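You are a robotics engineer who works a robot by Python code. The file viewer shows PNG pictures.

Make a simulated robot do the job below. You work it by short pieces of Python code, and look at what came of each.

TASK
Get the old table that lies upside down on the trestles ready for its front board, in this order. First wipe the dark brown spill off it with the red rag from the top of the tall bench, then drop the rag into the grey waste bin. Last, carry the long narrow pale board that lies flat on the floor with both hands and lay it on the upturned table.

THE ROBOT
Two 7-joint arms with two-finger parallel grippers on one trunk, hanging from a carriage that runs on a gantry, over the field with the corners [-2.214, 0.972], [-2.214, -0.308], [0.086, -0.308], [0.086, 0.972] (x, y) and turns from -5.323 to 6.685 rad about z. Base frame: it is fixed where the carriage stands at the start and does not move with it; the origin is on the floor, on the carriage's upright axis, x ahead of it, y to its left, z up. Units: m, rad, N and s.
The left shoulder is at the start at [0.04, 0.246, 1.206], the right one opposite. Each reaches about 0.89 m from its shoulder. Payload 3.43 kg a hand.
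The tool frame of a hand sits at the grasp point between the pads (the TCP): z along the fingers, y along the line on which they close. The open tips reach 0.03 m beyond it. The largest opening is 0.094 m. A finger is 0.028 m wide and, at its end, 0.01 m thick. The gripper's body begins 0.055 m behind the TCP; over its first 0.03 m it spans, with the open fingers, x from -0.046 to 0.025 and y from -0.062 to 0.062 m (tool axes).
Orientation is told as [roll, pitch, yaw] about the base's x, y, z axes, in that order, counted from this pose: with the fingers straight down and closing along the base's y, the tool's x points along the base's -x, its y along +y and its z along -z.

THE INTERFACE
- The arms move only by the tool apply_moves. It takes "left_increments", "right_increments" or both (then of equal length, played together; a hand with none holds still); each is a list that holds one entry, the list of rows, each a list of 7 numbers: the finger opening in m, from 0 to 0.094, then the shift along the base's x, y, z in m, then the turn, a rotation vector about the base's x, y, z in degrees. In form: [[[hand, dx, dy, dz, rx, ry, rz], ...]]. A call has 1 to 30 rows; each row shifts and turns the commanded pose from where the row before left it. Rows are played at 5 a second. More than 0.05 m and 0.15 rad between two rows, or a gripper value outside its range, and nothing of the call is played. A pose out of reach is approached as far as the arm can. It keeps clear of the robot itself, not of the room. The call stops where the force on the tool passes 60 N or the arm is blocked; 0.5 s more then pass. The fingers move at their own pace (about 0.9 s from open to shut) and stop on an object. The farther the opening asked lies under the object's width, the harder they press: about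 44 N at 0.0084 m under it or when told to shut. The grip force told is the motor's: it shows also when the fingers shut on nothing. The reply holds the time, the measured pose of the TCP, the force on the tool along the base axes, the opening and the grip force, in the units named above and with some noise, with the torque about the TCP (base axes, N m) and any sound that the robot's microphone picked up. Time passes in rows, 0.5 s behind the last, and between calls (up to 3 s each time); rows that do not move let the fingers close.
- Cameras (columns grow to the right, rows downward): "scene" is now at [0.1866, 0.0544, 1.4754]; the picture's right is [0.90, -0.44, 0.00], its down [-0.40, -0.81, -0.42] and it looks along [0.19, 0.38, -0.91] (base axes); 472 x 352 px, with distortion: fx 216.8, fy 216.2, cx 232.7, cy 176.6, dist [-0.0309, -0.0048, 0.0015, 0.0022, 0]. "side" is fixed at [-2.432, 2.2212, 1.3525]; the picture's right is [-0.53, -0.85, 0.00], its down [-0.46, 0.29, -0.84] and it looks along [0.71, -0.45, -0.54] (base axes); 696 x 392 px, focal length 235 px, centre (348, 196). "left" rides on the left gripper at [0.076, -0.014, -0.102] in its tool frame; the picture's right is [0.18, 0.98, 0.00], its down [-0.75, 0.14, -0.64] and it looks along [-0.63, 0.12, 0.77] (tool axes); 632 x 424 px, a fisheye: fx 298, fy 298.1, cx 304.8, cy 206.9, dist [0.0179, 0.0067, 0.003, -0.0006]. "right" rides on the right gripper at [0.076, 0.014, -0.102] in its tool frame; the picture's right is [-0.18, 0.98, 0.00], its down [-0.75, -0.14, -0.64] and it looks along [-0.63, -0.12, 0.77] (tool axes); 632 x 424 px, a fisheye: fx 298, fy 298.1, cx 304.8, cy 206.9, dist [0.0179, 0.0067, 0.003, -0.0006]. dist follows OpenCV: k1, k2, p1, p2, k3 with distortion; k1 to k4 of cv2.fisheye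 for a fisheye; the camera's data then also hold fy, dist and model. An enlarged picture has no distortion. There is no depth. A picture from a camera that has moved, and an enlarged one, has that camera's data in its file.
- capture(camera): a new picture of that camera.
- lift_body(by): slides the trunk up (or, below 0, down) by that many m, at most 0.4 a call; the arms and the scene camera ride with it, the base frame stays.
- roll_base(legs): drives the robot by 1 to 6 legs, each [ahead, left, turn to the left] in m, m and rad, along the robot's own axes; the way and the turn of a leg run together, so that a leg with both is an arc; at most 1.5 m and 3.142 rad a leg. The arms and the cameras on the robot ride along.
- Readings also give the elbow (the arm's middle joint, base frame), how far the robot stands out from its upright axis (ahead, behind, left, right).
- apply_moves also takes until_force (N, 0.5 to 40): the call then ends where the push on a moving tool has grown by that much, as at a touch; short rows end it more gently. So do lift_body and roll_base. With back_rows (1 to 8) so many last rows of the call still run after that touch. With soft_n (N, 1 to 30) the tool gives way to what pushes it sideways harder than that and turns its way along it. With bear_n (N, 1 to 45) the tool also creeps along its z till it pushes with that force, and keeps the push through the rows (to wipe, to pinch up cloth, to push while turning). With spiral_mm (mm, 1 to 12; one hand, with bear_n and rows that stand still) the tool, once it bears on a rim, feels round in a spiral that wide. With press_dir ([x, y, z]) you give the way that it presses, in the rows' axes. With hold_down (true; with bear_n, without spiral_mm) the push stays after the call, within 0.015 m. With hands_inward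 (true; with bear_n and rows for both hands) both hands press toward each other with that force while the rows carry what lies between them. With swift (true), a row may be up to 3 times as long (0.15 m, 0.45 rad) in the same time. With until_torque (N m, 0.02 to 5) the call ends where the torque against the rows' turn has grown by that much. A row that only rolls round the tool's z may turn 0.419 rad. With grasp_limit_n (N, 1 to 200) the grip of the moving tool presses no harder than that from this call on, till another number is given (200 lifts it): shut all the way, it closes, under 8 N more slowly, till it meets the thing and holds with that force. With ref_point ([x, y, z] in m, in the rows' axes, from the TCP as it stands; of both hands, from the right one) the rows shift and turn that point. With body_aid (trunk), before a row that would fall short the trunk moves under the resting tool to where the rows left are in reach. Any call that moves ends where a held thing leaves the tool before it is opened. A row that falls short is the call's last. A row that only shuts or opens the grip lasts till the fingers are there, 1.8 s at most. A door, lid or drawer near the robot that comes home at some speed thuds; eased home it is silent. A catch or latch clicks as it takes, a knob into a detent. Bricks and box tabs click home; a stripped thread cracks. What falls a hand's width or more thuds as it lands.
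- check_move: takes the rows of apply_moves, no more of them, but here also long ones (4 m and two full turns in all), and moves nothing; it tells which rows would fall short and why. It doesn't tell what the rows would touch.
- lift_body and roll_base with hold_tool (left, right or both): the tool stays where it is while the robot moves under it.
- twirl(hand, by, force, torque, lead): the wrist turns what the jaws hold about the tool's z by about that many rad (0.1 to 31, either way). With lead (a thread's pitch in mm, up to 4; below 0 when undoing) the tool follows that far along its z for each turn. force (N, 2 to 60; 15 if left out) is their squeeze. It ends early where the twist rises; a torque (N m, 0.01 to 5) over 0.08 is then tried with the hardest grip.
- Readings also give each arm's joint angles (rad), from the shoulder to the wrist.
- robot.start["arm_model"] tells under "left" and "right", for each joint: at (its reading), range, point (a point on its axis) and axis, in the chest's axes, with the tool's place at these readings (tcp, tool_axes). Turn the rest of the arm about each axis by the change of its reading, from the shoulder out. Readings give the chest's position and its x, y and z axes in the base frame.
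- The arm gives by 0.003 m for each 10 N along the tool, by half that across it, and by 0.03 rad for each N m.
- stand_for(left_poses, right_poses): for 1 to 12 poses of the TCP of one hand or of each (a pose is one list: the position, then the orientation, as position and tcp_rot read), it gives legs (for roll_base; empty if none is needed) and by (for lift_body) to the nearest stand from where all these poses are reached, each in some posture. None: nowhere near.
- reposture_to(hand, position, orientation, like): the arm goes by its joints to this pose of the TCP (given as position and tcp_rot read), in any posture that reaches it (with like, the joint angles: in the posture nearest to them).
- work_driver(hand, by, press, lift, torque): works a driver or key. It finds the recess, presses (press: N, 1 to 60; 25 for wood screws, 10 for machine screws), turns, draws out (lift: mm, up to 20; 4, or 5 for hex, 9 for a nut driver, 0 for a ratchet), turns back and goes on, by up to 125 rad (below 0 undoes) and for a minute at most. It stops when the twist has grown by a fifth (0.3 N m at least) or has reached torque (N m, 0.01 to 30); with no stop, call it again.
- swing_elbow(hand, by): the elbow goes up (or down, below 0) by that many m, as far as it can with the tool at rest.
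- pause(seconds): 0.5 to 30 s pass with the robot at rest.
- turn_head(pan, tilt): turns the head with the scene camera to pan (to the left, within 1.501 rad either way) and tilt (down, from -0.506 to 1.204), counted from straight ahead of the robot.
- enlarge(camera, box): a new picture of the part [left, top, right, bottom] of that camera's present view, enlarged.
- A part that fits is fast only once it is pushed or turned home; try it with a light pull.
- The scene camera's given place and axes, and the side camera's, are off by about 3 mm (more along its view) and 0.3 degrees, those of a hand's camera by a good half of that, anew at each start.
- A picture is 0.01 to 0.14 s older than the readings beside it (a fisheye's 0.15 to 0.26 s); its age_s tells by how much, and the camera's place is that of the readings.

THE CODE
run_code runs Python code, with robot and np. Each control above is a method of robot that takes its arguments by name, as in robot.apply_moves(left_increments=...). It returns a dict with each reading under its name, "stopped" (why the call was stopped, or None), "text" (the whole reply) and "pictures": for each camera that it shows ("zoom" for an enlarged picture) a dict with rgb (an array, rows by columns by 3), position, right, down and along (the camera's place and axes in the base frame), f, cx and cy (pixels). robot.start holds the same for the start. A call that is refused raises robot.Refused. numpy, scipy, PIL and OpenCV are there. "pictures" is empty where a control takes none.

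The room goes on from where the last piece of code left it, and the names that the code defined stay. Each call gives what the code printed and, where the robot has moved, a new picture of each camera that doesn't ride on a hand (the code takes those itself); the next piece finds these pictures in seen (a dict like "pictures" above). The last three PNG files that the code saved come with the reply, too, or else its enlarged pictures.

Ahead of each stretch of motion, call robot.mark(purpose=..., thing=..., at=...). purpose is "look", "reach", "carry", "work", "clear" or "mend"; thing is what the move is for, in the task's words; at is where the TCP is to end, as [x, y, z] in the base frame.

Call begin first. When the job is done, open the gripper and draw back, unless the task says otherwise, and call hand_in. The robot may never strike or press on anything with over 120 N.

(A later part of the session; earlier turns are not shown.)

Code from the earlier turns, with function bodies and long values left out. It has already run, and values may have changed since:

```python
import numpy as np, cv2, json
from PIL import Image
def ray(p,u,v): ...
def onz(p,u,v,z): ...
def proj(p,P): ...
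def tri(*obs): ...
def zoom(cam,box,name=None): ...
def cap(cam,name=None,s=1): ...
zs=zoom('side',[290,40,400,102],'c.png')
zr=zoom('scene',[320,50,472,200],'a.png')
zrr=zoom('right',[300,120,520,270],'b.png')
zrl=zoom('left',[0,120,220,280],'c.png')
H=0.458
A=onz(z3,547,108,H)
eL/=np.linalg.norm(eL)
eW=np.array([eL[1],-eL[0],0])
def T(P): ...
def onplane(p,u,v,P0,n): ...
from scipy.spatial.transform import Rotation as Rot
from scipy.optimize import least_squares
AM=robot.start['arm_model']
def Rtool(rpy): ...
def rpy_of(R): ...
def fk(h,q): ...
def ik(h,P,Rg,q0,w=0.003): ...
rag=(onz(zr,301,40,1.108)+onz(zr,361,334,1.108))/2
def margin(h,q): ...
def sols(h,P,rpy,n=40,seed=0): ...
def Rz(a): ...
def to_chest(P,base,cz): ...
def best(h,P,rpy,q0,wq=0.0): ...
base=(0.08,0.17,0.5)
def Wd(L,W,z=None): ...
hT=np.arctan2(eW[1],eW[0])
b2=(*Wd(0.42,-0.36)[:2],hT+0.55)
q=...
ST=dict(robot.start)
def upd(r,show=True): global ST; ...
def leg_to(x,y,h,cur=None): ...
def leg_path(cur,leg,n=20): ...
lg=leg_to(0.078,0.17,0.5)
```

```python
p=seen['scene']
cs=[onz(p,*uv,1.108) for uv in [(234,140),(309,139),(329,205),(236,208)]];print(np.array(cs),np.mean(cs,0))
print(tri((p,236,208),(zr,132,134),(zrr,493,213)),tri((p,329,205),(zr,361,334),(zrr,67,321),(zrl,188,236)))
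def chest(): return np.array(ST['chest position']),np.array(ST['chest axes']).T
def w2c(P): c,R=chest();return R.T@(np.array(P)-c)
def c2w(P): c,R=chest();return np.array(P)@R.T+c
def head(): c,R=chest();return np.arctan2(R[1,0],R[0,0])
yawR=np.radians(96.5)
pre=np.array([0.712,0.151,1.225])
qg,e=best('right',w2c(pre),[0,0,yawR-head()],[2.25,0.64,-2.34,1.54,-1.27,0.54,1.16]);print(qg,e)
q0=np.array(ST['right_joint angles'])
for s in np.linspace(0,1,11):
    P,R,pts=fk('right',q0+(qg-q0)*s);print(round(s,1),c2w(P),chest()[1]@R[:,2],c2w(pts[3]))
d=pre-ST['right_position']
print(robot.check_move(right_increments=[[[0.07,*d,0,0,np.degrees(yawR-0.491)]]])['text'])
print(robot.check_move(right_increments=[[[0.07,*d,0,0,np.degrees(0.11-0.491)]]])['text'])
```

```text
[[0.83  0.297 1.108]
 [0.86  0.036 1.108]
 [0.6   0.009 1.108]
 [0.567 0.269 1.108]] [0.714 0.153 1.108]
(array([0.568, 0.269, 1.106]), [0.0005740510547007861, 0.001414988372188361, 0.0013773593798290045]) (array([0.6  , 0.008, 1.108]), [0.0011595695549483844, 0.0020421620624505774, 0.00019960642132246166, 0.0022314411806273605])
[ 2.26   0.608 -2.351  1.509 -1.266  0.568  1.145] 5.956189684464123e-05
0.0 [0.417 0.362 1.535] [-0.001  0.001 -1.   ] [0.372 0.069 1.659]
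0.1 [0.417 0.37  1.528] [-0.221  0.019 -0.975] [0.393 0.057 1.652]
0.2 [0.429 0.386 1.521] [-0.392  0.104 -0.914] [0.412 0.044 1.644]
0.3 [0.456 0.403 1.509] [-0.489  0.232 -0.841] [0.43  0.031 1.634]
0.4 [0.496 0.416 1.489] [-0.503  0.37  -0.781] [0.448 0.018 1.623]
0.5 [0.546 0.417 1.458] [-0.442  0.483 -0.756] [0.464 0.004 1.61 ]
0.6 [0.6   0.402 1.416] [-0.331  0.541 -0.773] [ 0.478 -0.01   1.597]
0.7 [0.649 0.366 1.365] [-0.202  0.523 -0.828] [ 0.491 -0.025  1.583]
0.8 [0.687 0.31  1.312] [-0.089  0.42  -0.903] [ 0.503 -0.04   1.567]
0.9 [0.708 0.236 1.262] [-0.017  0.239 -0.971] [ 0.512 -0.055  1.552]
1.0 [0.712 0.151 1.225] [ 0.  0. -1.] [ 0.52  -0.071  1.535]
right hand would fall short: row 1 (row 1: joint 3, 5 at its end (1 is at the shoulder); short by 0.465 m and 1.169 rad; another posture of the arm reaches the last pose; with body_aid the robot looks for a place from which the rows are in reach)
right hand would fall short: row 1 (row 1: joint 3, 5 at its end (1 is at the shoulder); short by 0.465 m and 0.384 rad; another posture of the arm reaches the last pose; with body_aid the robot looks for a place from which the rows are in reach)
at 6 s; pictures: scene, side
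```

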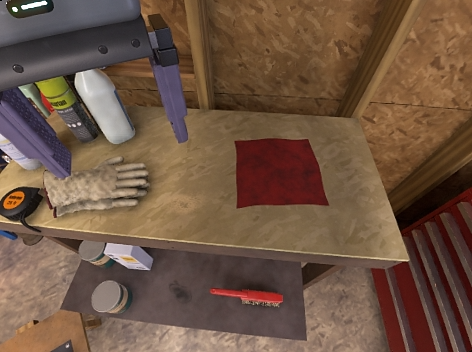

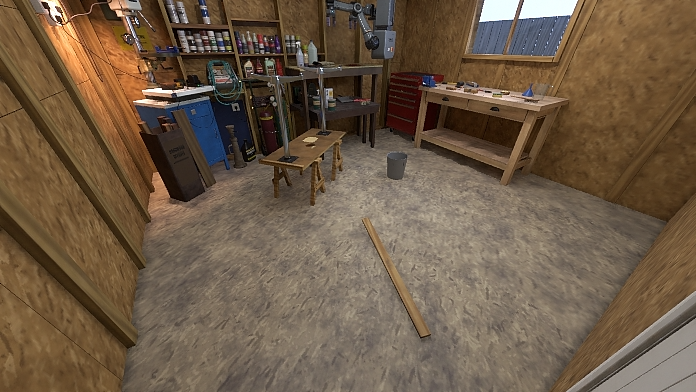

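```python
print(onz(p,120,135,1.108),onz(p,150,178,1.12))
robot.mark(purpose='reach',thing='red rag',at=[0.713,0.152,1.138])
try:
    upd(robot.reposture_to(hand='right',position=[0.713,0.152,1.215],orientation=[0,0,float(yawR)],like=[float(x) for x in qg]))
    pr=cap('right','a.png')
except robot.Refused as e: print('refused',e)
```

```text
[0.821 0.709 1.108] [0.637 0.533 1.12 ]
clock: 10.6
left_position: [0.1913, 0.7764, 1.5393]
left_tcp_rot: [0.0, 0.002, 0.49]
left_ft_force: [0.6, -0.2, -0.7]
left_ft_torque: [0.03, 0.0, 0.01]
left_finger_gap: 0.0941
left_grip_force: 0.0
left_joint angles: [2.641, -0.094, 2.262, 1.248, -1.459, 2.011, 0.897]
left_elbow: [0.1574, 0.4848, 1.657]
right_position: [0.7127, 0.153, 1.2154]
right_tcp_rot: [0.001, 0.004, 1.685]
right_ft_force: [0.6, 0.0, 0.6]
right_ft_torque: [-0.04, 0.01, 0.01]
right_finger_gap: 0.0943
right_grip_force: 0.1
right_joint angles: [2.241, 0.607, -2.349, 1.504, -1.258, 0.557, 1.147]
right_elbow: [0.5244, -0.0716, 1.5284]
trunk travel left (down, up): [-0.76, 0.021]
robot x, y, heading: [0.0723, 0.1687, 0.489]
stands out: [0.617, 0.094, 0.543, 0.506]
chest position: [0.0763, 0.1698, 1.3673]
chest axes: [[0.882, 0.4712, 0.0001], [-0.4712, 0.882, 0.0001], [0.0, -0.0001, 1.0]]
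head pan, tilt: [-0.4, 0.951]
at 11 s; pictures: scene, side, a.png
```

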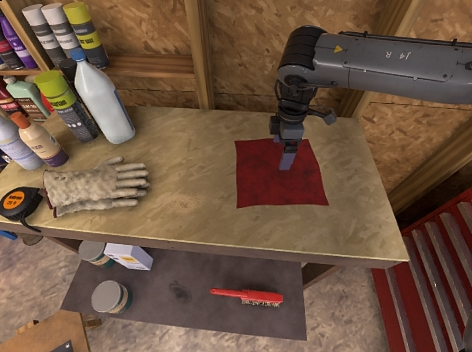

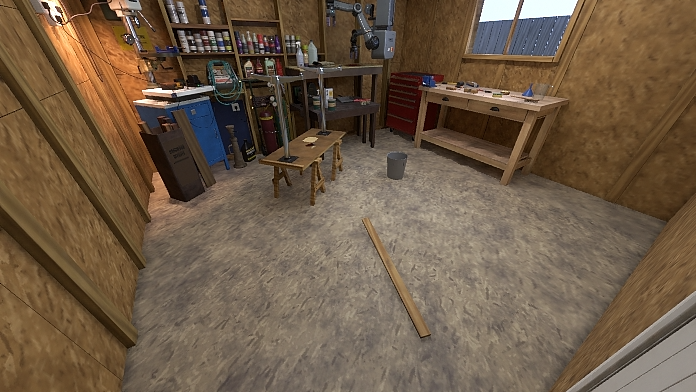

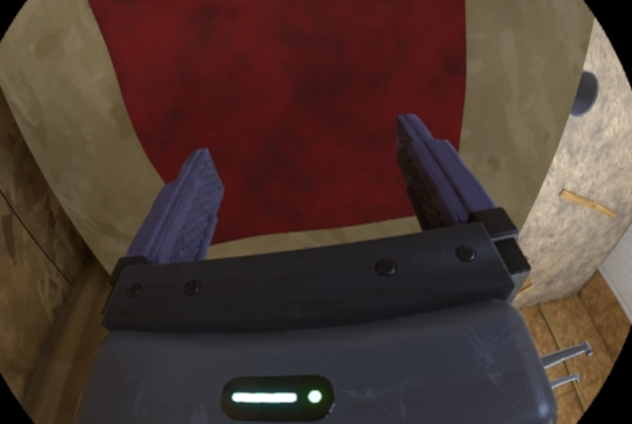

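```python
def brief(h='right'):
    hs=['left','right'] if h=='both' else [h]
    print('t',ST['clock'],'stopped:',ST['stopped'],'|',ST['text'].split('clock')[0][:400])
    for h in hs: print(h,ST[h+'_position'],ST[h+'_tcp_rot'],'F',ST[h+'_ft_force'],'T',ST[h+'_ft_torque'],'gap',ST[h+'_finger_gap'],'grip',ST[h+'_grip_force'],'q',ST[h+'_joint angles'],'el',ST[h+'_elbow'])
def mv(left=None,right=None,**kw):
    a={}
    if left is not None: a['left_increments']=[np.array(left,float).tolist()]
    if right is not None: a['right_increments']=[np.array(right,float).tolist()]
    return upd(robot.apply_moves(**a,**kw),False)
def chk(left=None,right=None):
    a={}
    if left is not None: a['left_increments']=[np.array(left,float).tolist()]
    if right is not None: a['right_increments']=[np.array(right,float).tolist()]
    t=robot.check_move(**a)['text'];print(t);return t
np.set_printoptions(precision=4,suppress=True,linewidth=160)
robot.mark(purpose='reach',thing='red rag',at=[0.713,0.153,1.139])
mv(right=[[0.07,0,0,-0.02,0,0,0],[0.07,0,0,-0.022,0,0,0],[0.07,0,0,-0.016,0,0,0],[0.07,0,0,-0.008,0,0,0]]);brief()
mv(right=[[0.07,0,0,-0.003,0,0,0]]*7,until_force=4);brief()
pr=cap('right','a.png')
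```

```text
t 12.5 stopped: None | 
right [0.7119, 0.1521, 1.1508] [0.001, 0.004, 1.685] F [-0.8, -0.1, -1.5] T [0.01, 0.01, -0.01] gap 0.0699 grip 0.0 q [2.094, 0.653, -2.292, 1.525, -1.21, 0.426, 1.176] el [0.5395, -0.0727, 1.4911]
t 13.9 stopped: stopped in row 5 (right hand): the force on the tool changed by as much as was asked; the commanded pose now lies on the row's line, as far along as the tool got | 
right [0.7115, 0.1514, 1.1412] [0.0, 0.004, 1.685] F [-0.3, -0.6, 1.6] T [0.03, -0.01, 0.04] gap 0.0699 grip 0.0 q [2.075, 0.654, -2.29, 1.524, -1.199, 0.41, 1.178] el [0.5441, -0.0725, 1.4855]
at 14 s; pictures: scene, side, a.png
```

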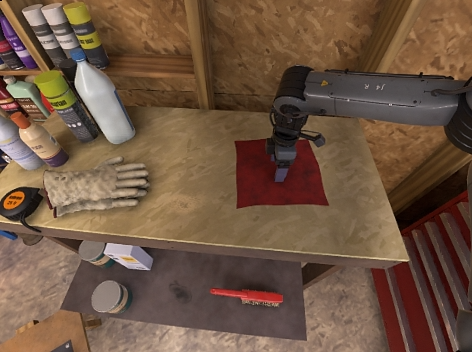

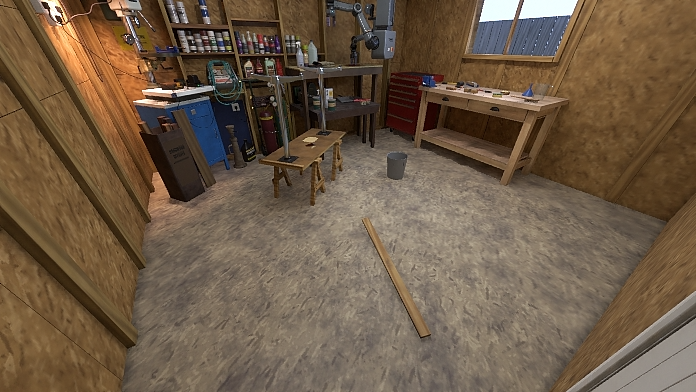

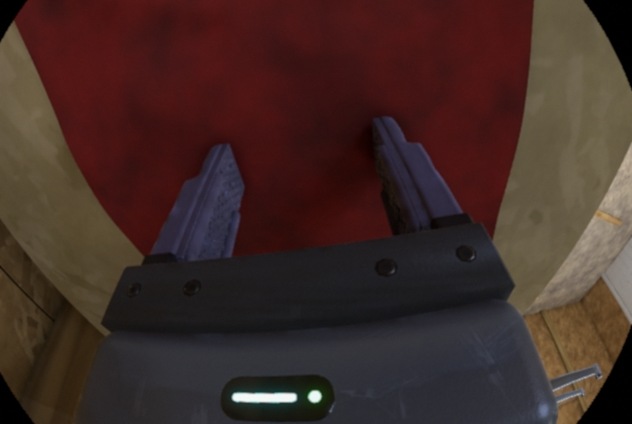

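```python
mv(right=[[0.07,0,0,0,0,0,0]]*3+[[0.0,0,0,0,0,0,0]]*2,bear_n=7);brief()
pr=cap('right','a.png');_=zoom('scene',[220,120,340,220],'b.png')
```

```text
t 19.9 stopped: None | 
right [0.7113, 0.1511, 1.141] [-0.005, -0.004, 1.684] F [-1.1, -1.4, 6.5] T [-0.08, 0.05, 0.0] gap 0.0033 grip 13.6 q [2.073, 0.665, -2.283, 1.531, -1.197, 0.401, 1.18] el [0.5434, -0.0752, 1.4848]
at 20 s; pictures: scene, side, a.png, b.png
```

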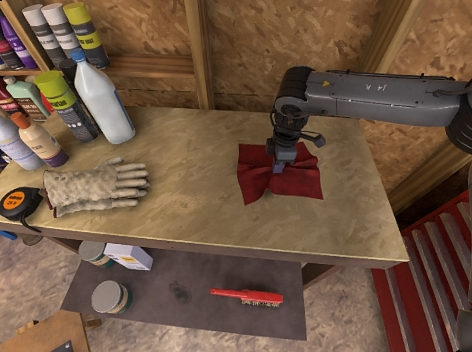

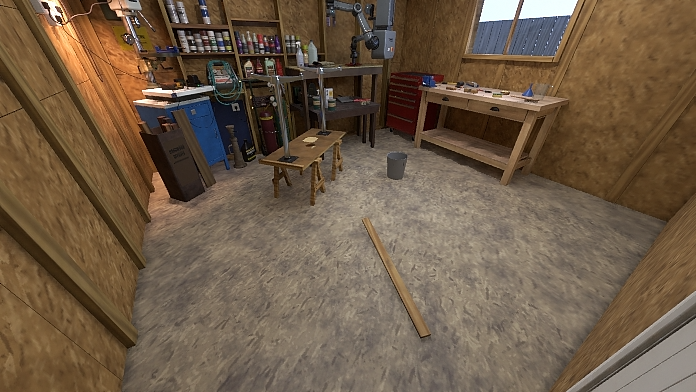

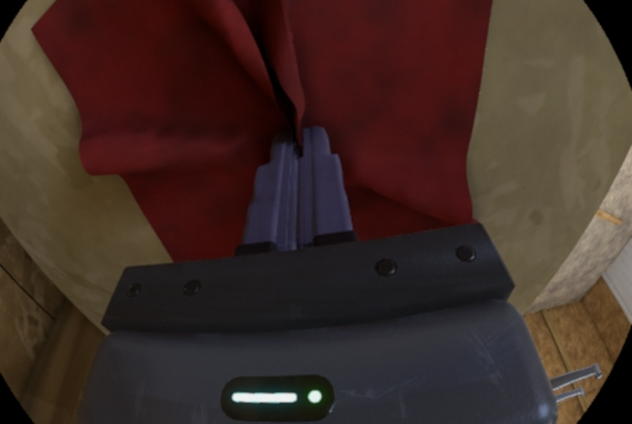

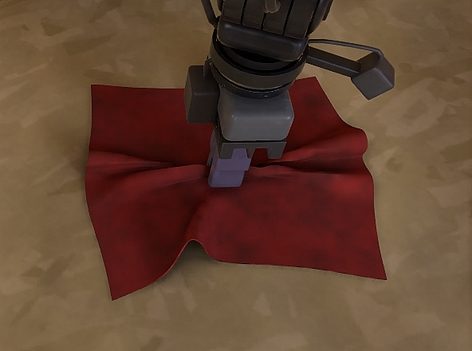

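```python
def ease(n):
    s=np.linspace(0,1,n+1);return (1-np.cos(np.pi*s))/2
def bez(pts,n,e=True):
    pts=np.array(pts,float);s=ease(n) if e else np.linspace(0,1,n+1);out=[]
    for t in s:
        q=pts.copy()
        while len(q)>1:q=q[:-1]*(1-t)+q[1:]*t
        out.append(q[0])
    return np.array(out)
def rows_of(path,g,rot=None):
    d=np.diff(path,axis=0);n=len(d)
    r=np.zeros((n,3)) if rot is None else np.diff(ease(n))[:,None]*np.array(rot,float)
    return np.c_[np.full(n,g),d,r]
P0=np.array(ST['right_position']);P1=c2w([0.46,-0.22,-0.035]);print(P1)
rows=rows_of(bez([P0,P0+[0,0,0.15],P1],10),0.0)
t=chk(right=rows)
if 'short' not in t:
    robot.mark(purpose='carry',thing='red rag',at=[float(x) for x in P1])
    mv(right=rows);brief()
    pr=cap('right','a.png');zsr=zoom('side',[300,10,400,85],'b.png')
```

```text
[0.5859 0.1922 1.333 ]
every row is in reach
t 22.9 stopped: None | 
right [0.5861, 0.1943, 1.3303] [0.0, -0.003, 1.682] F [0.0, 0.3, 0.6] T [-0.01, -0.02, 0.0] gap 0.003 grip 12.8 q [2.548, 0.559, -2.232, 1.82, -1.333, 0.752, 1.456] el [0.4618, -0.0807, 1.6059]
at 24 s; pictures: scene, side, a.png, b.png
```

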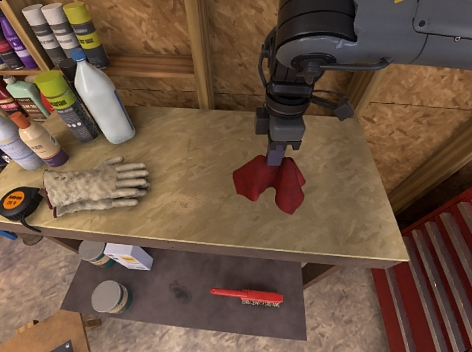

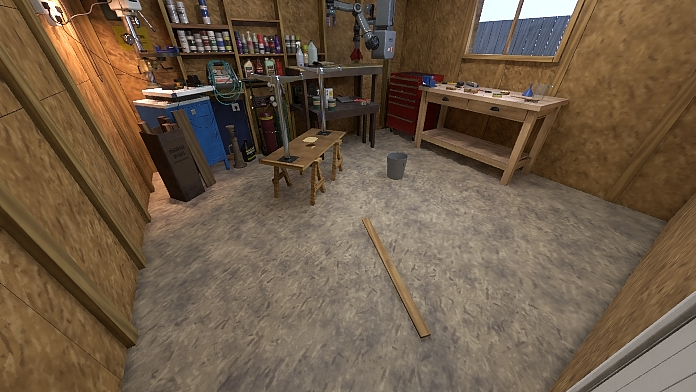

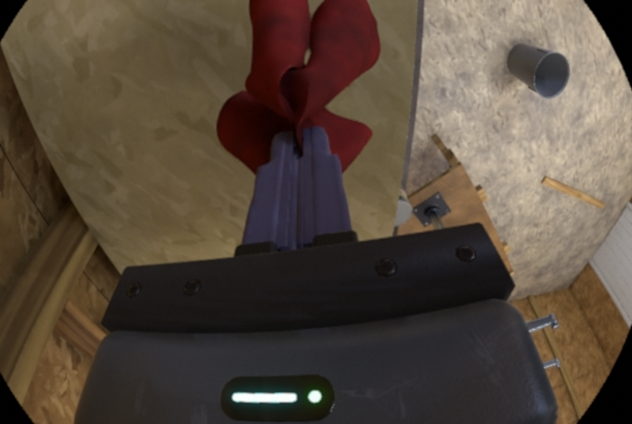

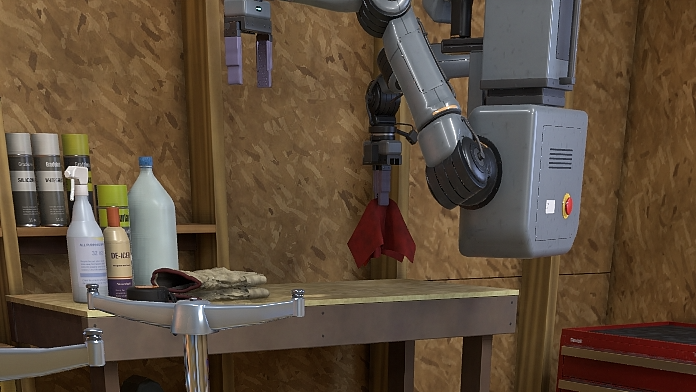

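```python
cur=np.array(ST['robot x, y, heading'])
w1=(*Wd(0.62,-0.70)[:2],cur[2]); w2=(*Wd(0.58,-0.39)[:2],hT+0.35)
l1=leg_to(*w1,cur=cur);l2=leg_to(*w2,cur=w1);print(w1,w2,l1,l2)
for b in np.r_[leg_path(cur,l1,7),leg_path(w1,l2,6)]:
    print(b,T(Rz(b[2])@[0.46,-0.22,0]+[b[0],b[1],1.2])[:2])
robot.mark(purpose='carry',thing='red rag',at=[float(x) for x in Wd(0.53,0.12,1.33)])
upd(robot.roll_base(legs=[l1,l2]))
zsp=zoom('side',[260,20,420,190],'b.png')
```

```text
(np.float64(-0.964678343518816), np.float64(0.7981517707028398), np.float64(0.489)) (np.float64(-0.6962865365416283), np.float64(0.9583573821760963), np.float64(1.016467181310218)) [-0.6197668728041871, 1.0427955887624796, 0.0] [0.30897016530348714, -0.06733860135391306, 0.527467181310218]
[0.0723 0.1687 0.489 ] [-0.8136  0.1399]
[-0.1005  0.2736  0.489 ] [-0.6243  0.0689]
[-0.2734  0.3785  0.489 ] [-0.435  -0.0021]
[-0.4462  0.4834  0.489 ] [-0.2457 -0.0731]
[-0.619   0.5883  0.489 ] [-0.0564 -0.1441]
[-0.7918  0.6932  0.489 ] [ 0.1329 -0.2151]
[-0.9647  0.7982  0.489 ] [ 0.3222 -0.2861]
[-0.9647  0.7982  0.489 ] [ 0.3222 -0.2861]
[-0.9048  0.8185  0.5945] [ 0.3464 -0.1974]
[-0.8474  0.845   0.7   ] [ 0.3799 -0.1118]
[-0.7931  0.8774  0.8055] [ 0.4221 -0.0302]
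[-0.7426  0.9153  0.911 ] [0.4727 0.0466]
[-0.6963  0.9584  1.0165] [0.5311 0.1175]
clock: 32.6
left_position: [-0.8791, 1.5424, 1.5394]
left_tcp_rot: [0.001, 0.002, 1.014]
left_ft_force: [-0.6, -0.7, -0.5]
left_ft_torque: [0.01, 0.03, -0.01]
left_finger_gap: 0.0941
left_grip_force: 0.0
left_joint angles: [2.641, -0.094, 2.262, 1.248, -1.459, 2.011, 0.899]
left_elbow: [-0.757, 1.2756, 1.6552]
right_position: [-0.2449, 1.2356, 1.3304]
right_tcp_rot: [0.001, -0.001, 2.207]
right_ft_force: [0.6, 0.1, 0.1]
right_ft_torque: [-0.01, 0.0, 0.0]
right_finger_gap: 0.003
right_grip_force: 12.8
right_joint angles: [2.548, 0.559, -2.232, 1.82, -1.333, 0.752, 1.456]
right_elbow: [-0.2129, 0.9353, 1.6072]
trunk travel left (down, up): [-0.76, 0.021]
robot x, y, heading: [-0.6727, 0.9574, 1.016]
stands out: [0.515, 0.094, 0.543, 0.485]
chest position: [-0.6759, 0.9595, 1.3661]
chest axes: [[0.5271, 0.8498, -0.0001], [-0.8498, 0.5271, 0.0], [0.0, 0.0, 1.0]]
head pan, tilt: [-0.4, 0.951]
at 33 s; pictures: scene, side, b.png
```

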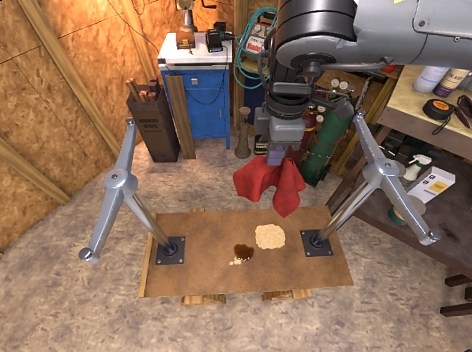

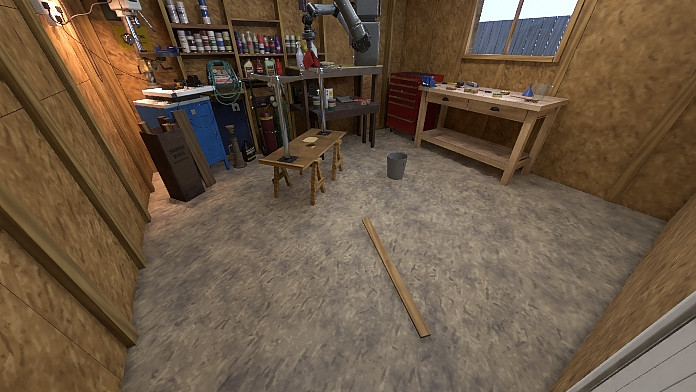

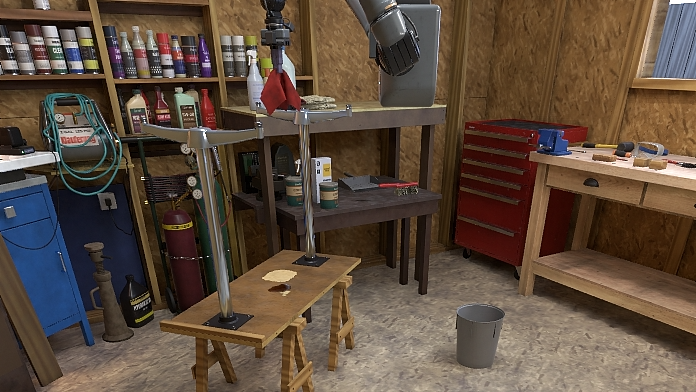

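```python
p=seen['scene'];pT=p
zT=zoom('scene',[125,170,365,320],'a.png')
zS=zoom('scene',[210,215,300,280],'b.png')
print('foot1 near',[T(x) if i==0 else x for i,x in enumerate(tri((p,435,235),(zs,319,161),(zsp,349,107)))])
print('foot2 near',[T(x) if i==0 else x for i,x in enumerate(tri((p,86,254),(zs,71,208),(zsp,258,123)))])
for k in ['right_elbow','left_elbow','left_position','right_position','chest position']: print(k,T(ST[k]))
def ortho(p,L0,L1,W0,W1,z,s=1000):
    Ls=np.arange(L1,L0,-1/s);Ws=np.arange(W1,W0,-1/s);LL,WW=np.meshgrid(Ls,Ws)
    P=A+LL.reshape(-1,1)*eL+WW.reshape(-1,1)*eW;P[:,2]=z
    uv=proj(p,P).reshape(len(Ws),len(Ls),2).astype(np.float32)
    im=cv2.remap(p['rgb'],uv[...,0],uv[...,1],cv2.INTER_CUBIC)
    for L in np.arange(np.ceil(L0*20)/20,L1,0.05):
        x=int(round((L1-L)*s));cv2.line(im,(x,0),(x,8),(0,255,255),1);cv2.putText(im,'%.2f'%L,(x-14,20),0,0.35,(0,255,255),1)
    for W in np.arange(np.ceil(W0*20)/20,W1,0.05):
        y=int(round((W1-W)*s));cv2.line(im,(0,y),(8,y),(0,255,255),1);cv2.putText(im,'%.2f'%W,(10,y+4),0,0.35,(0,255,255),1)
    return im
Image.fromarray(ortho(zS,0.3,0.75,0.05,0.38,H,1600)).save('c.png')
```

```text
foot1 near [array([0.1405, 0.0001, 1.1704]), [0.0008618574933565134, 0.0042209510757953575, 0.00420440220397436]]
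foot2 near [array([0.9345, 0.0003, 1.1742]), [0.0028491972533249707, 0.0022270708518704716, 0.002224961228938774]]
right_elbow [ 0.263  -0.0243  1.6072]
left_elbow [ 0.8669 -0.2416  1.6552]
left_position [ 1.1521 -0.1726  1.5394]
right_position [0.5189 0.1362 1.3304]
chest position [ 0.5683 -0.3733  1.3661]
at 37 s; pictures: a.png, b.png, c.png
```

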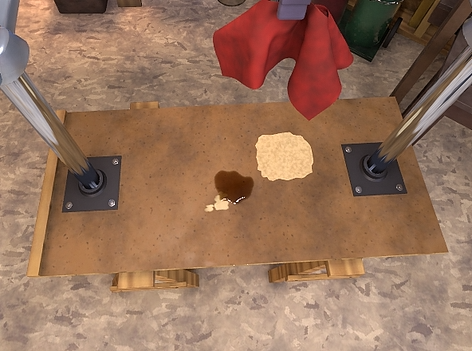

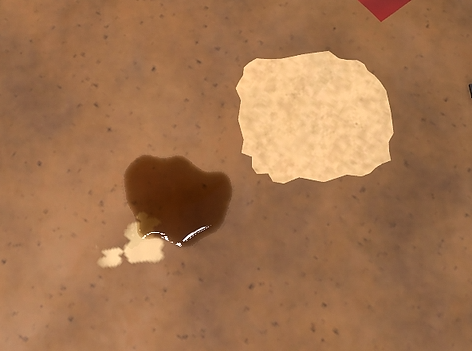

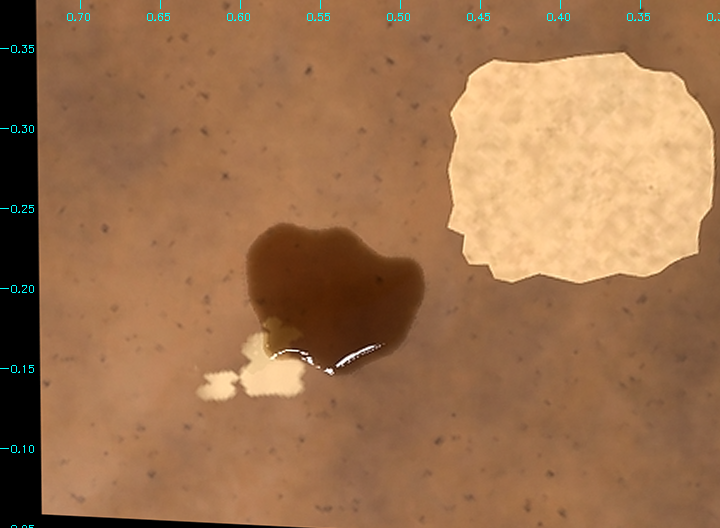

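```python
P0=np.array(ST['right_position']);P1=Wd(0.543,0.195,1.085)
q=ST['right_joint angles']
for L,W,z in [(0.543,0.195,0.685),(0.543,0.195,0.49),(0.62,0.27,0.49),(0.70,0.2,0.49),(0.46,0.12,0.49)]:
    q,e=best('right',w2c(Wd(L,W,z+0.4)),[0,0,2.207-head()],q);print(L,W,z,q,round(e,4),T(c2w(fk('right',q)[2][3])-[0,0,0.4]))
rows=rows_of(bez([P0,P1],10),0.0)
t=chk(right=rows)
if 'short' not in t:
    robot.mark(purpose='carry',thing='red rag',at=[float(x) for x in Wd(0.543,0.195,0.49)])
    mv(right=rows);brief()
    print(T(ST['right_elbow']),ST['stands out'])
```

```text
0.543 0.195 0.685 [ 1.9132  0.5648 -2.1462  1.6498 -1.1633  0.2571  1.4337] 0.0 [0.2997 0.0741 1.0509]
0.543 0.195 0.49 [ 1.3479  0.5204 -1.897   1.3086 -1.1001 -0.0773  1.1814] 0.0 [0.3187 0.0782 0.8881]
0.62 0.27 0.49 [ 1.3256  0.0794 -2.0132  0.5511 -1.1081  0.2443  0.9644] 0.0002 [0.4636 0.055  0.8706]
0.7 0.2 0.49 [ 1.3131  0.006  -1.9098  0.712  -1.1533  0.0781  1.1464] 0.0001 [0.4877 0.0447 0.8697]
0.46 0.12 0.49 [ 1.2875  0.8302 -1.8601  1.7205 -1.1    -0.2598  1.2356] 0.0 [0.2162 0.0511 0.8875]
every row is in reach
t 39.8 stopped: None | 
right [-0.2143, 1.2924, 1.0842] [0.001, -0.001, 2.207] F [-0.5, 0.7, -0.1] T [-0.01, -0.02, -0.01] gap 0.003 grip 12.5 q [1.929, 0.548, -2.176, 1.653, -1.134, 0.272, 1.449] el [-0.1598, 1.0312, 1.4572]
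[0.3056 0.0767 1.4572] [0.579, 0.094, 0.543, 0.484]
at 40 s; pictures: scene, side
```

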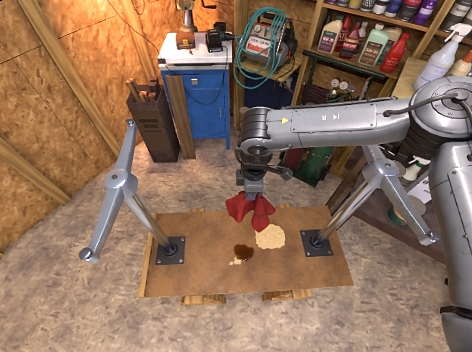

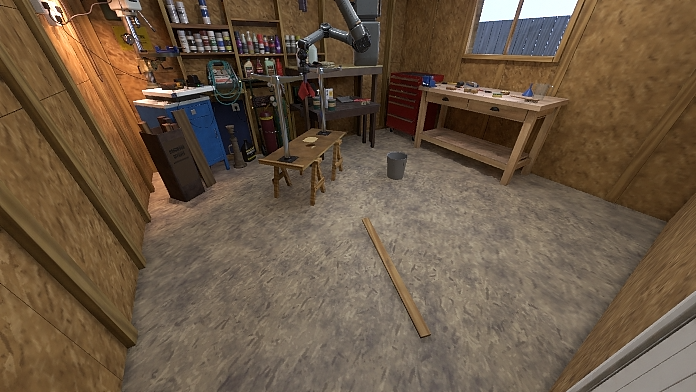

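```python
upd(robot.lift_body(by=-0.4),False);brief();print(T(ST['right_position']),T(ST['right_elbow']))
pb=cap('scene');zSb=zoom('scene',[150,180,350,330],'a.png')
if ST['stopped'] is None:
    P0=np.array(ST['right_position']);P1=Wd(0.543,0.195,0.515)
    rows=rows_of(bez([P0,P1],10),0.0)
    t=chk(right=rows)
    if 'short' not in t:
        mv(right=rows);brief();print(T(ST['right_position']),T(ST['right_elbow']))
        cap('right','b.png');zoom('side',[275,110,345,165],'c.png')
```

```text
t 47.2 stopped: None | 
right [-0.2154, 1.2937, 0.6842] [0.001, -0.001, 2.207] F [-0.5, -0.7, 0.0] T [-0.01, 0.02, -0.01] gap 0.003 grip 12.8 q [1.929, 0.55, -2.175, 1.655, -1.138, 0.271, 1.449] el [-0.1613, 1.0268, 1.0563]
[0.5463 0.1953 0.6842] [0.3031 0.0728 1.0563]
every row is in reach
t 49.9 stopped: None | 
right [-0.2133, 1.292, 0.5155] [0.001, 0.001, 2.207] F [-0.7, 0.0, -0.4] T [0.0, -0.01, -0.04] gap 0.003 grip 13.4 q [1.566, 0.473, -2.201, 1.414, -0.944, 0.089, 1.351] el [-0.168, 1.0602, 0.9455]
[0.5437 0.1959 0.5155] [0.3335 0.0882 0.9455]
at 50 s; pictures: scene, side, a.png, b.png, c.png
```

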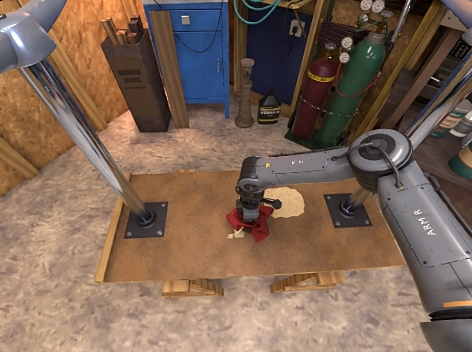

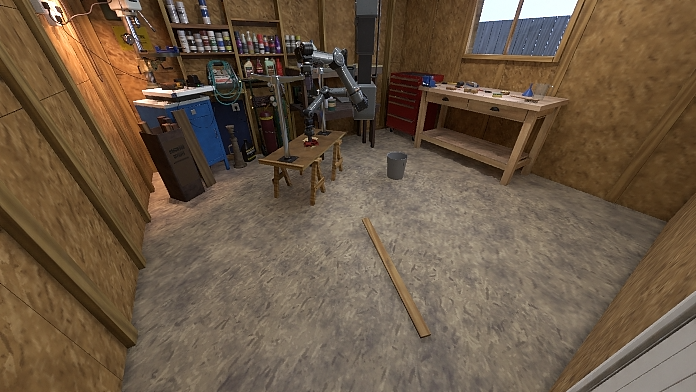

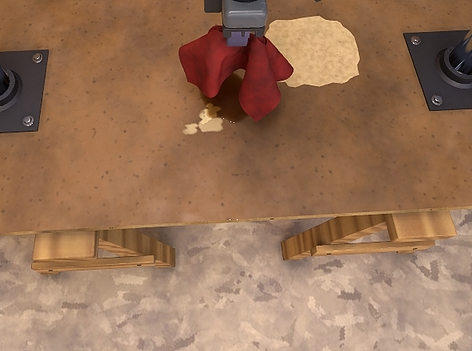

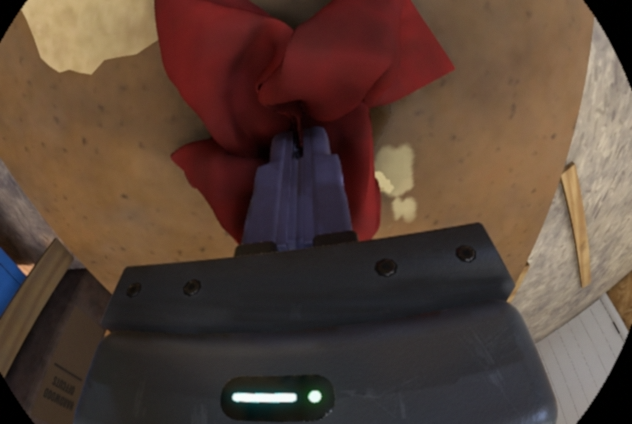

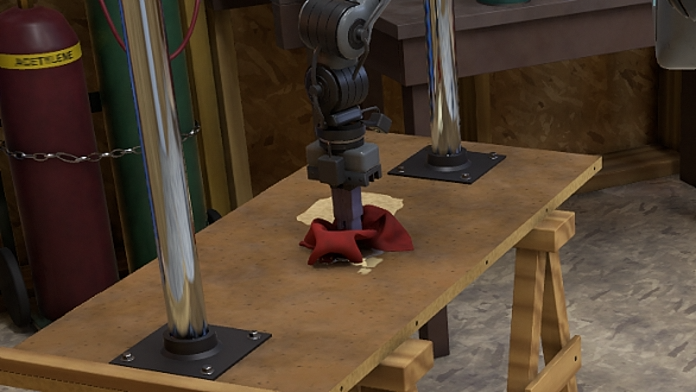

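```python
robot.mark(purpose='work',thing='dark brown spill',at=[float(x) for x in Wd(0.543,0.195,0.492)])
mv(right=[[0,0,0,-0.005,0,0,0]]*7,until_force=3);brief();print(T(ST['right_position']))
def tpath(LW): return np.array([Wd(l,w,0) for l,w in LW])
c0=T(ST['right_position'])[:2]
th=np.linspace(0,1,2000)*2*np.pi*2.25
rr=np.minimum(th/(2*np.pi*1.6),1)
cur_=np.c_[0.543+0.055*rr*np.cos(th),0.195+0.048*rr*np.sin(th)]
def resample(c,n):
    s=np.r_[0,np.cumsum(np.linalg.norm(np.diff(c,axis=0),axis=1))];t=np.linspace(0,s[-1],n+1)
    return np.stack([np.interp(t,s,c[:,i]) for i in range(c.shape[1])],1),s[-1]
LW,ln=resample(cur_,28);LW[0]=c0;print(ln)
rows=np.r_[[[0,0,0,0,0,0,0]]*2,rows_of(tpath(LW),0.0)]
t=chk(right=rows)
```

```text
t 51.4 stopped: stopped in row 5 (right hand): the force on the tool changed by as much as was asked; the commanded pose now lies on the row's line, as far along as the tool got | 
right [-0.2134, 1.2918, 0.5031] [0.001, -0.001, 2.207] F [-0.6, 0.2, 0.2] T [0.0, -0.01, 0.0] gap 0.003 grip 12.8 q [1.536, 0.464, -2.199, 1.388, -0.929, 0.08, 1.339] el [-0.1707, 1.0626, 0.9376]
[0.5436 0.1957 0.5031]
0.47882463688658417
every row is in reach
at 51 s; pictures: scene, side
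```

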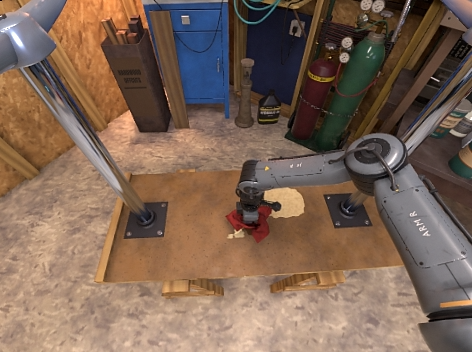

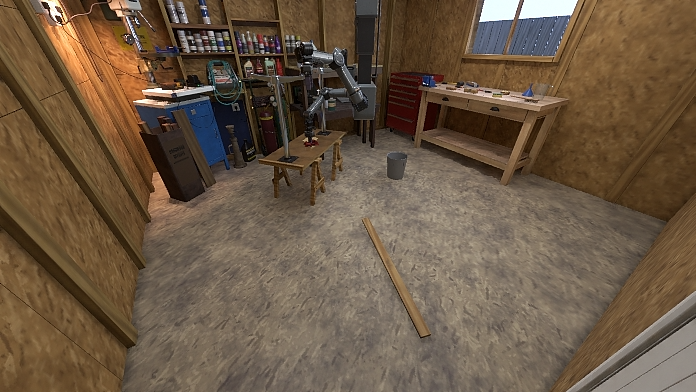

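```python
mv(right=rows,bear_n=6);brief();print(T(ST['right_position']),T(ST['right_elbow']))
zoom('scene',[190,170,320,270],'a.png');cap('right','b.png');_=zoom('side',[285,125,335,160],'c.png')
```

```text
t 57.9 stopped: None | 
right [-0.1758, 1.3212, 0.4974] [0.0, -0.007, 2.208] F [0.0, 0.9, 4.7] T [0.05, -0.02, -0.01] gap 0.003 grip 12.9 q [1.452, 0.419, -2.1, 1.133, -0.991, 0.136, 1.161] el [-0.1845, 1.0744, 0.9131]
[0.5434 0.2434 0.4974] [0.3548 0.084  0.9131]
at 58 s; pictures: scene, side, a.png, b.png, c.png
```

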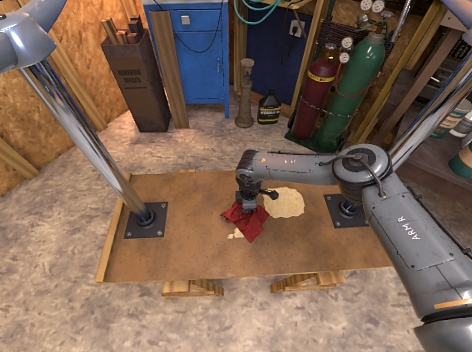

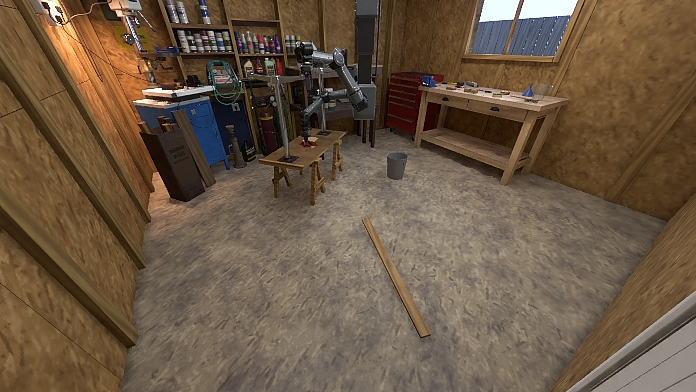

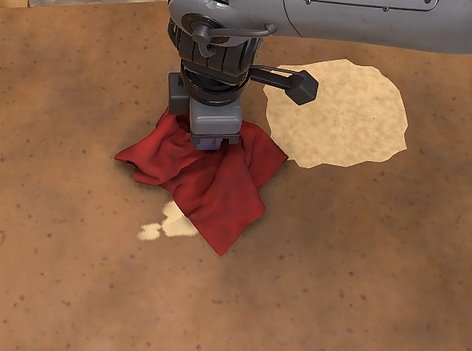

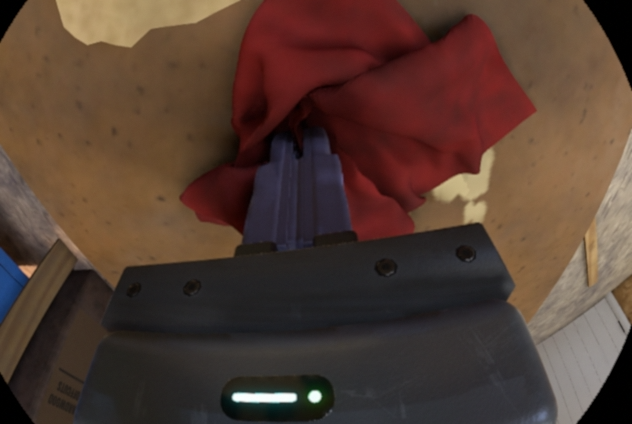

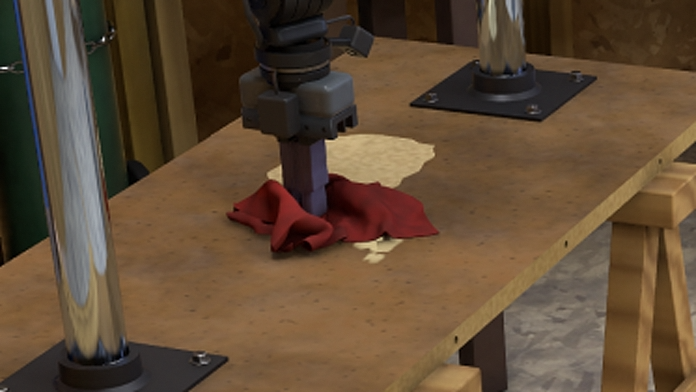

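```python
from scipy.interpolate import CubicSpline
def spl(pts,n):
    pts=np.array(pts,float);s=np.r_[0,np.cumsum(np.linalg.norm(np.diff(pts,axis=0),axis=1))]
    return resample(CubicSpline(s,pts,bc_type='natural')(np.linspace(0,s[-1],1000)),n)
c0=T(ST['right_position'])[:2]
LW,ln=spl([c0,(0.50,0.235),(0.475,0.21),(0.50,0.192),(0.55,0.19),(0.63,0.19),(0.72,0.18)],19);print(ln)
rows=rows_of(tpath(LW),0.0)
t=chk(right=rows)
if 'short' not in t:
    robot.mark(purpose='work',thing='dark brown spill',at=[float(x) for x in Wd(0.72,0.18,0.496)])
    mv(right=rows,bear_n=6);brief();print(T(ST['right_position']),T(ST['right_elbow']))
    za=zoom('scene',[170,170,320,280],'a.png');cap('right','b.png');_=zoom('side',[285,125,335,160],'c.png')
```

```text
0.33488985232035456
every row is in reach
t 62.2 stopped: None | 
right [-0.3328, 1.418, 0.4968] [0.0, 0.003, 2.207] F [0.4, -0.8, 5.0] T [0.04, 0.01, -0.01] gap 0.003 grip 13.2 q [1.358, -0.01, -1.986, 0.815, -1.124, 0.115, 1.276] el [-0.2996, 1.1617, 0.8811]
[0.7166 0.1799 0.4968] [0.4946 0.0475 0.8811]
at 62 s; pictures: scene, side, a.png, b.png, c.png
```

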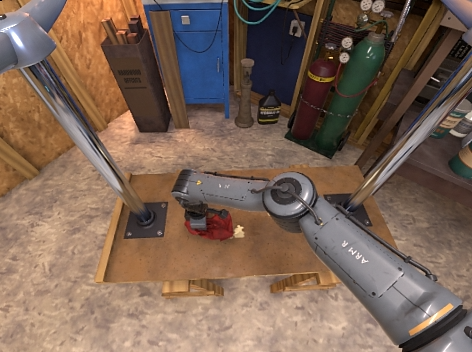

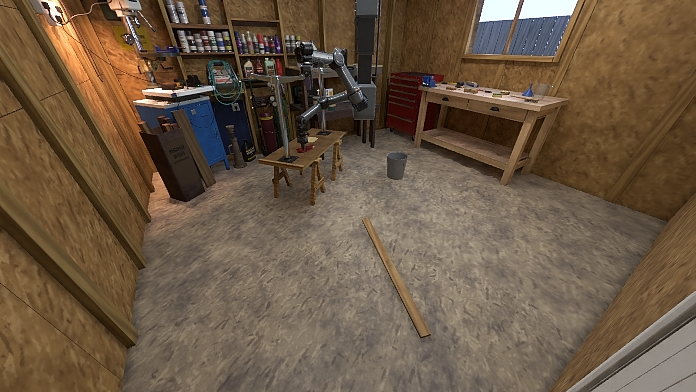

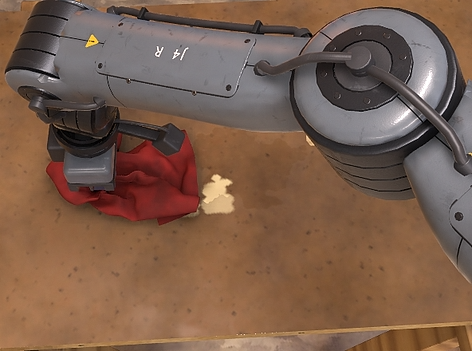

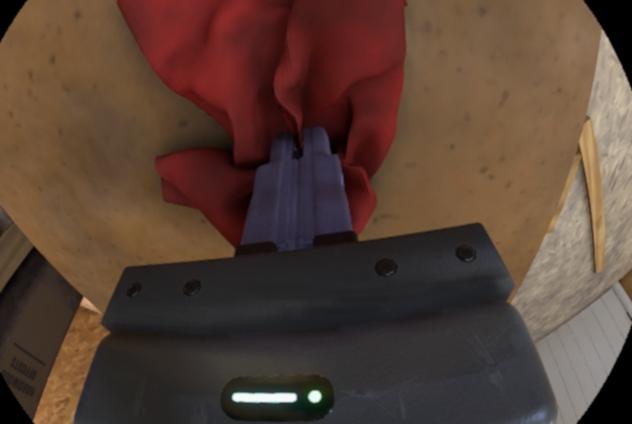

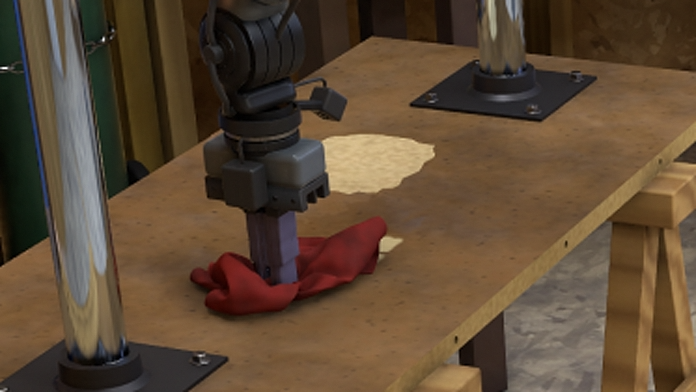

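```python
za=zoom('scene',[212,200,292,260],'a.png')
o1=ortho(za,0.4,0.68,0.06,0.26,H,2400)
Image.fromarray(o1).save('b.png')
x=o1.astype(float);m=np.median(x.reshape(-1,3),0)
Image.fromarray(np.clip((x-m)*5+128,0,255).astype(np.uint8)).save('c.png')
```

```text
at 62 s; pictures: a.png, b.png, c.png
```

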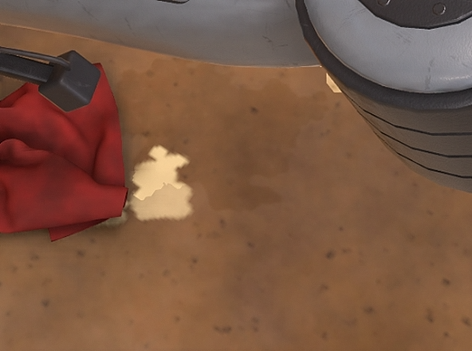

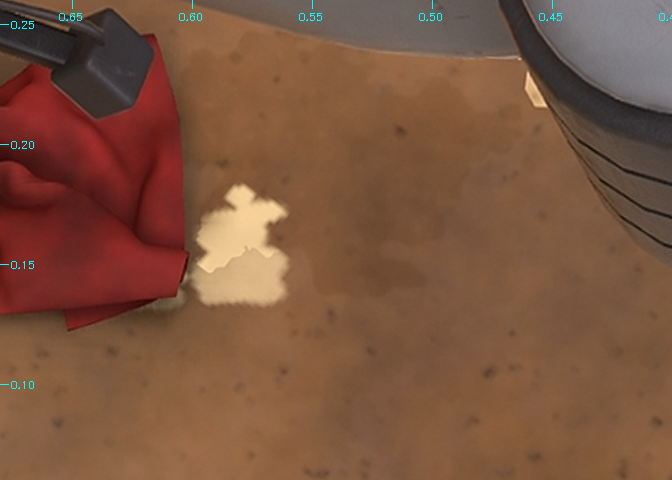

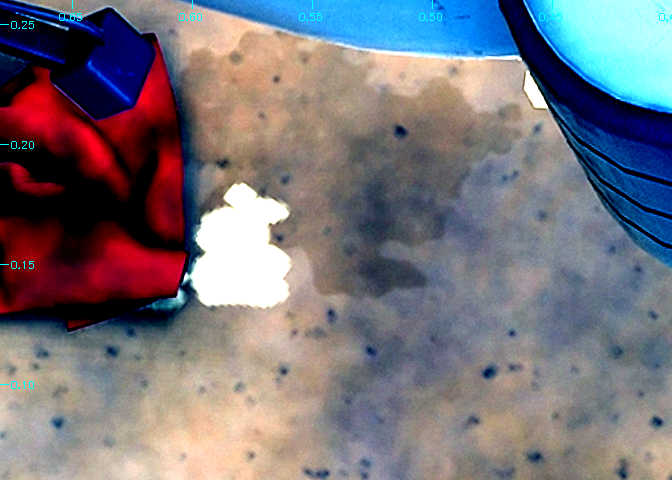

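```python
c0=T(ST['right_position'])[:2]
def uturn(L,W0,W1,sg):
    a=np.linspace(0,np.pi,12);r=abs(W0-W1)/2
    return np.c_[L+sg*r*np.sin(a),(W0+W1)/2+(W0-W1)/2*np.cos(a)]
first=spl([c0,(0.67,0.215),(0.62,0.236),(0.58,0.238)],20)[0]
pth=np.r_[first,uturn(0.475,0.238,0.208,-1),uturn(0.605,0.208,0.178,1),uturn(0.49,0.178,0.148,-1),[[0.73,0.148]]]
LW,ln=resample(pth,44);print(ln)
rows=rows_of(tpath(LW),0.0)
k=int(np.argmax(np.where((np.arange(45)>15)&(np.arange(45)<30),LW[:,0],0)));print(k)
t=chk(right=rows[:k])
if 'short' not in t:
    robot.mark(purpose='work',thing='dark brown spill',at=[float(x) for x in Wd(0.73,0.148,0.496)])
    mv(right=rows[:k],bear_n=8);brief()
    if ST['stopped'] is None and 'short' not in chk(right=rows[k:]):
        mv(right=rows[k:],bear_n=8);brief()
    print(T(ST['right_position']),T(ST['right_elbow']))
    za=zoom('scene',[180,195,300,275],'a.png')
    za=zoom('scene',[212,200,292,260])
    o2=ortho(za,0.4,0.68,0.06,0.26,H,2400)
    Image.fromarray(o2).save('b.png')
    x=o2.astype(float);m=np.median(x.reshape(-1,3),0)
    Image.fromarray(np.clip((x-m)*5+128,0,255).astype(np.uint8)).save('c.png')
```

```text
0.8839387800389797
23
every row is in reach
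t 67.2 stopped: None | 
right [-0.2634, 1.3493, 0.4969] [-0.005, 0.0, 2.205] F [2.4, 0.4, 6.7] T [0.05, -0.09, -0.04] gap 0.003 grip 12.7 q [1.342, 0.319, -1.869, 1.152, -1.145, -0.056, 1.236] el [-0.2103, 1.0955, 0.8846]
every row is in reach
t 71.9 stopped: None | 
right [-0.3651, 1.4093, 0.4957] [0.0, 0.002, 2.206] F [0.6, -2.8, 8.0] T [0.02, -0.05, 0.01] gap 0.0029 grip 13.4 q [1.285, 0.012, -1.789, 0.878, -1.222, -0.084, 1.262] el [-0.2969, 1.1509, 0.8632]
[0.7297 0.1491 0.4957] [0.4844 0.043  0.8632]
at 72 s; pictures: scene, side, a.png, b.png, c.png
```

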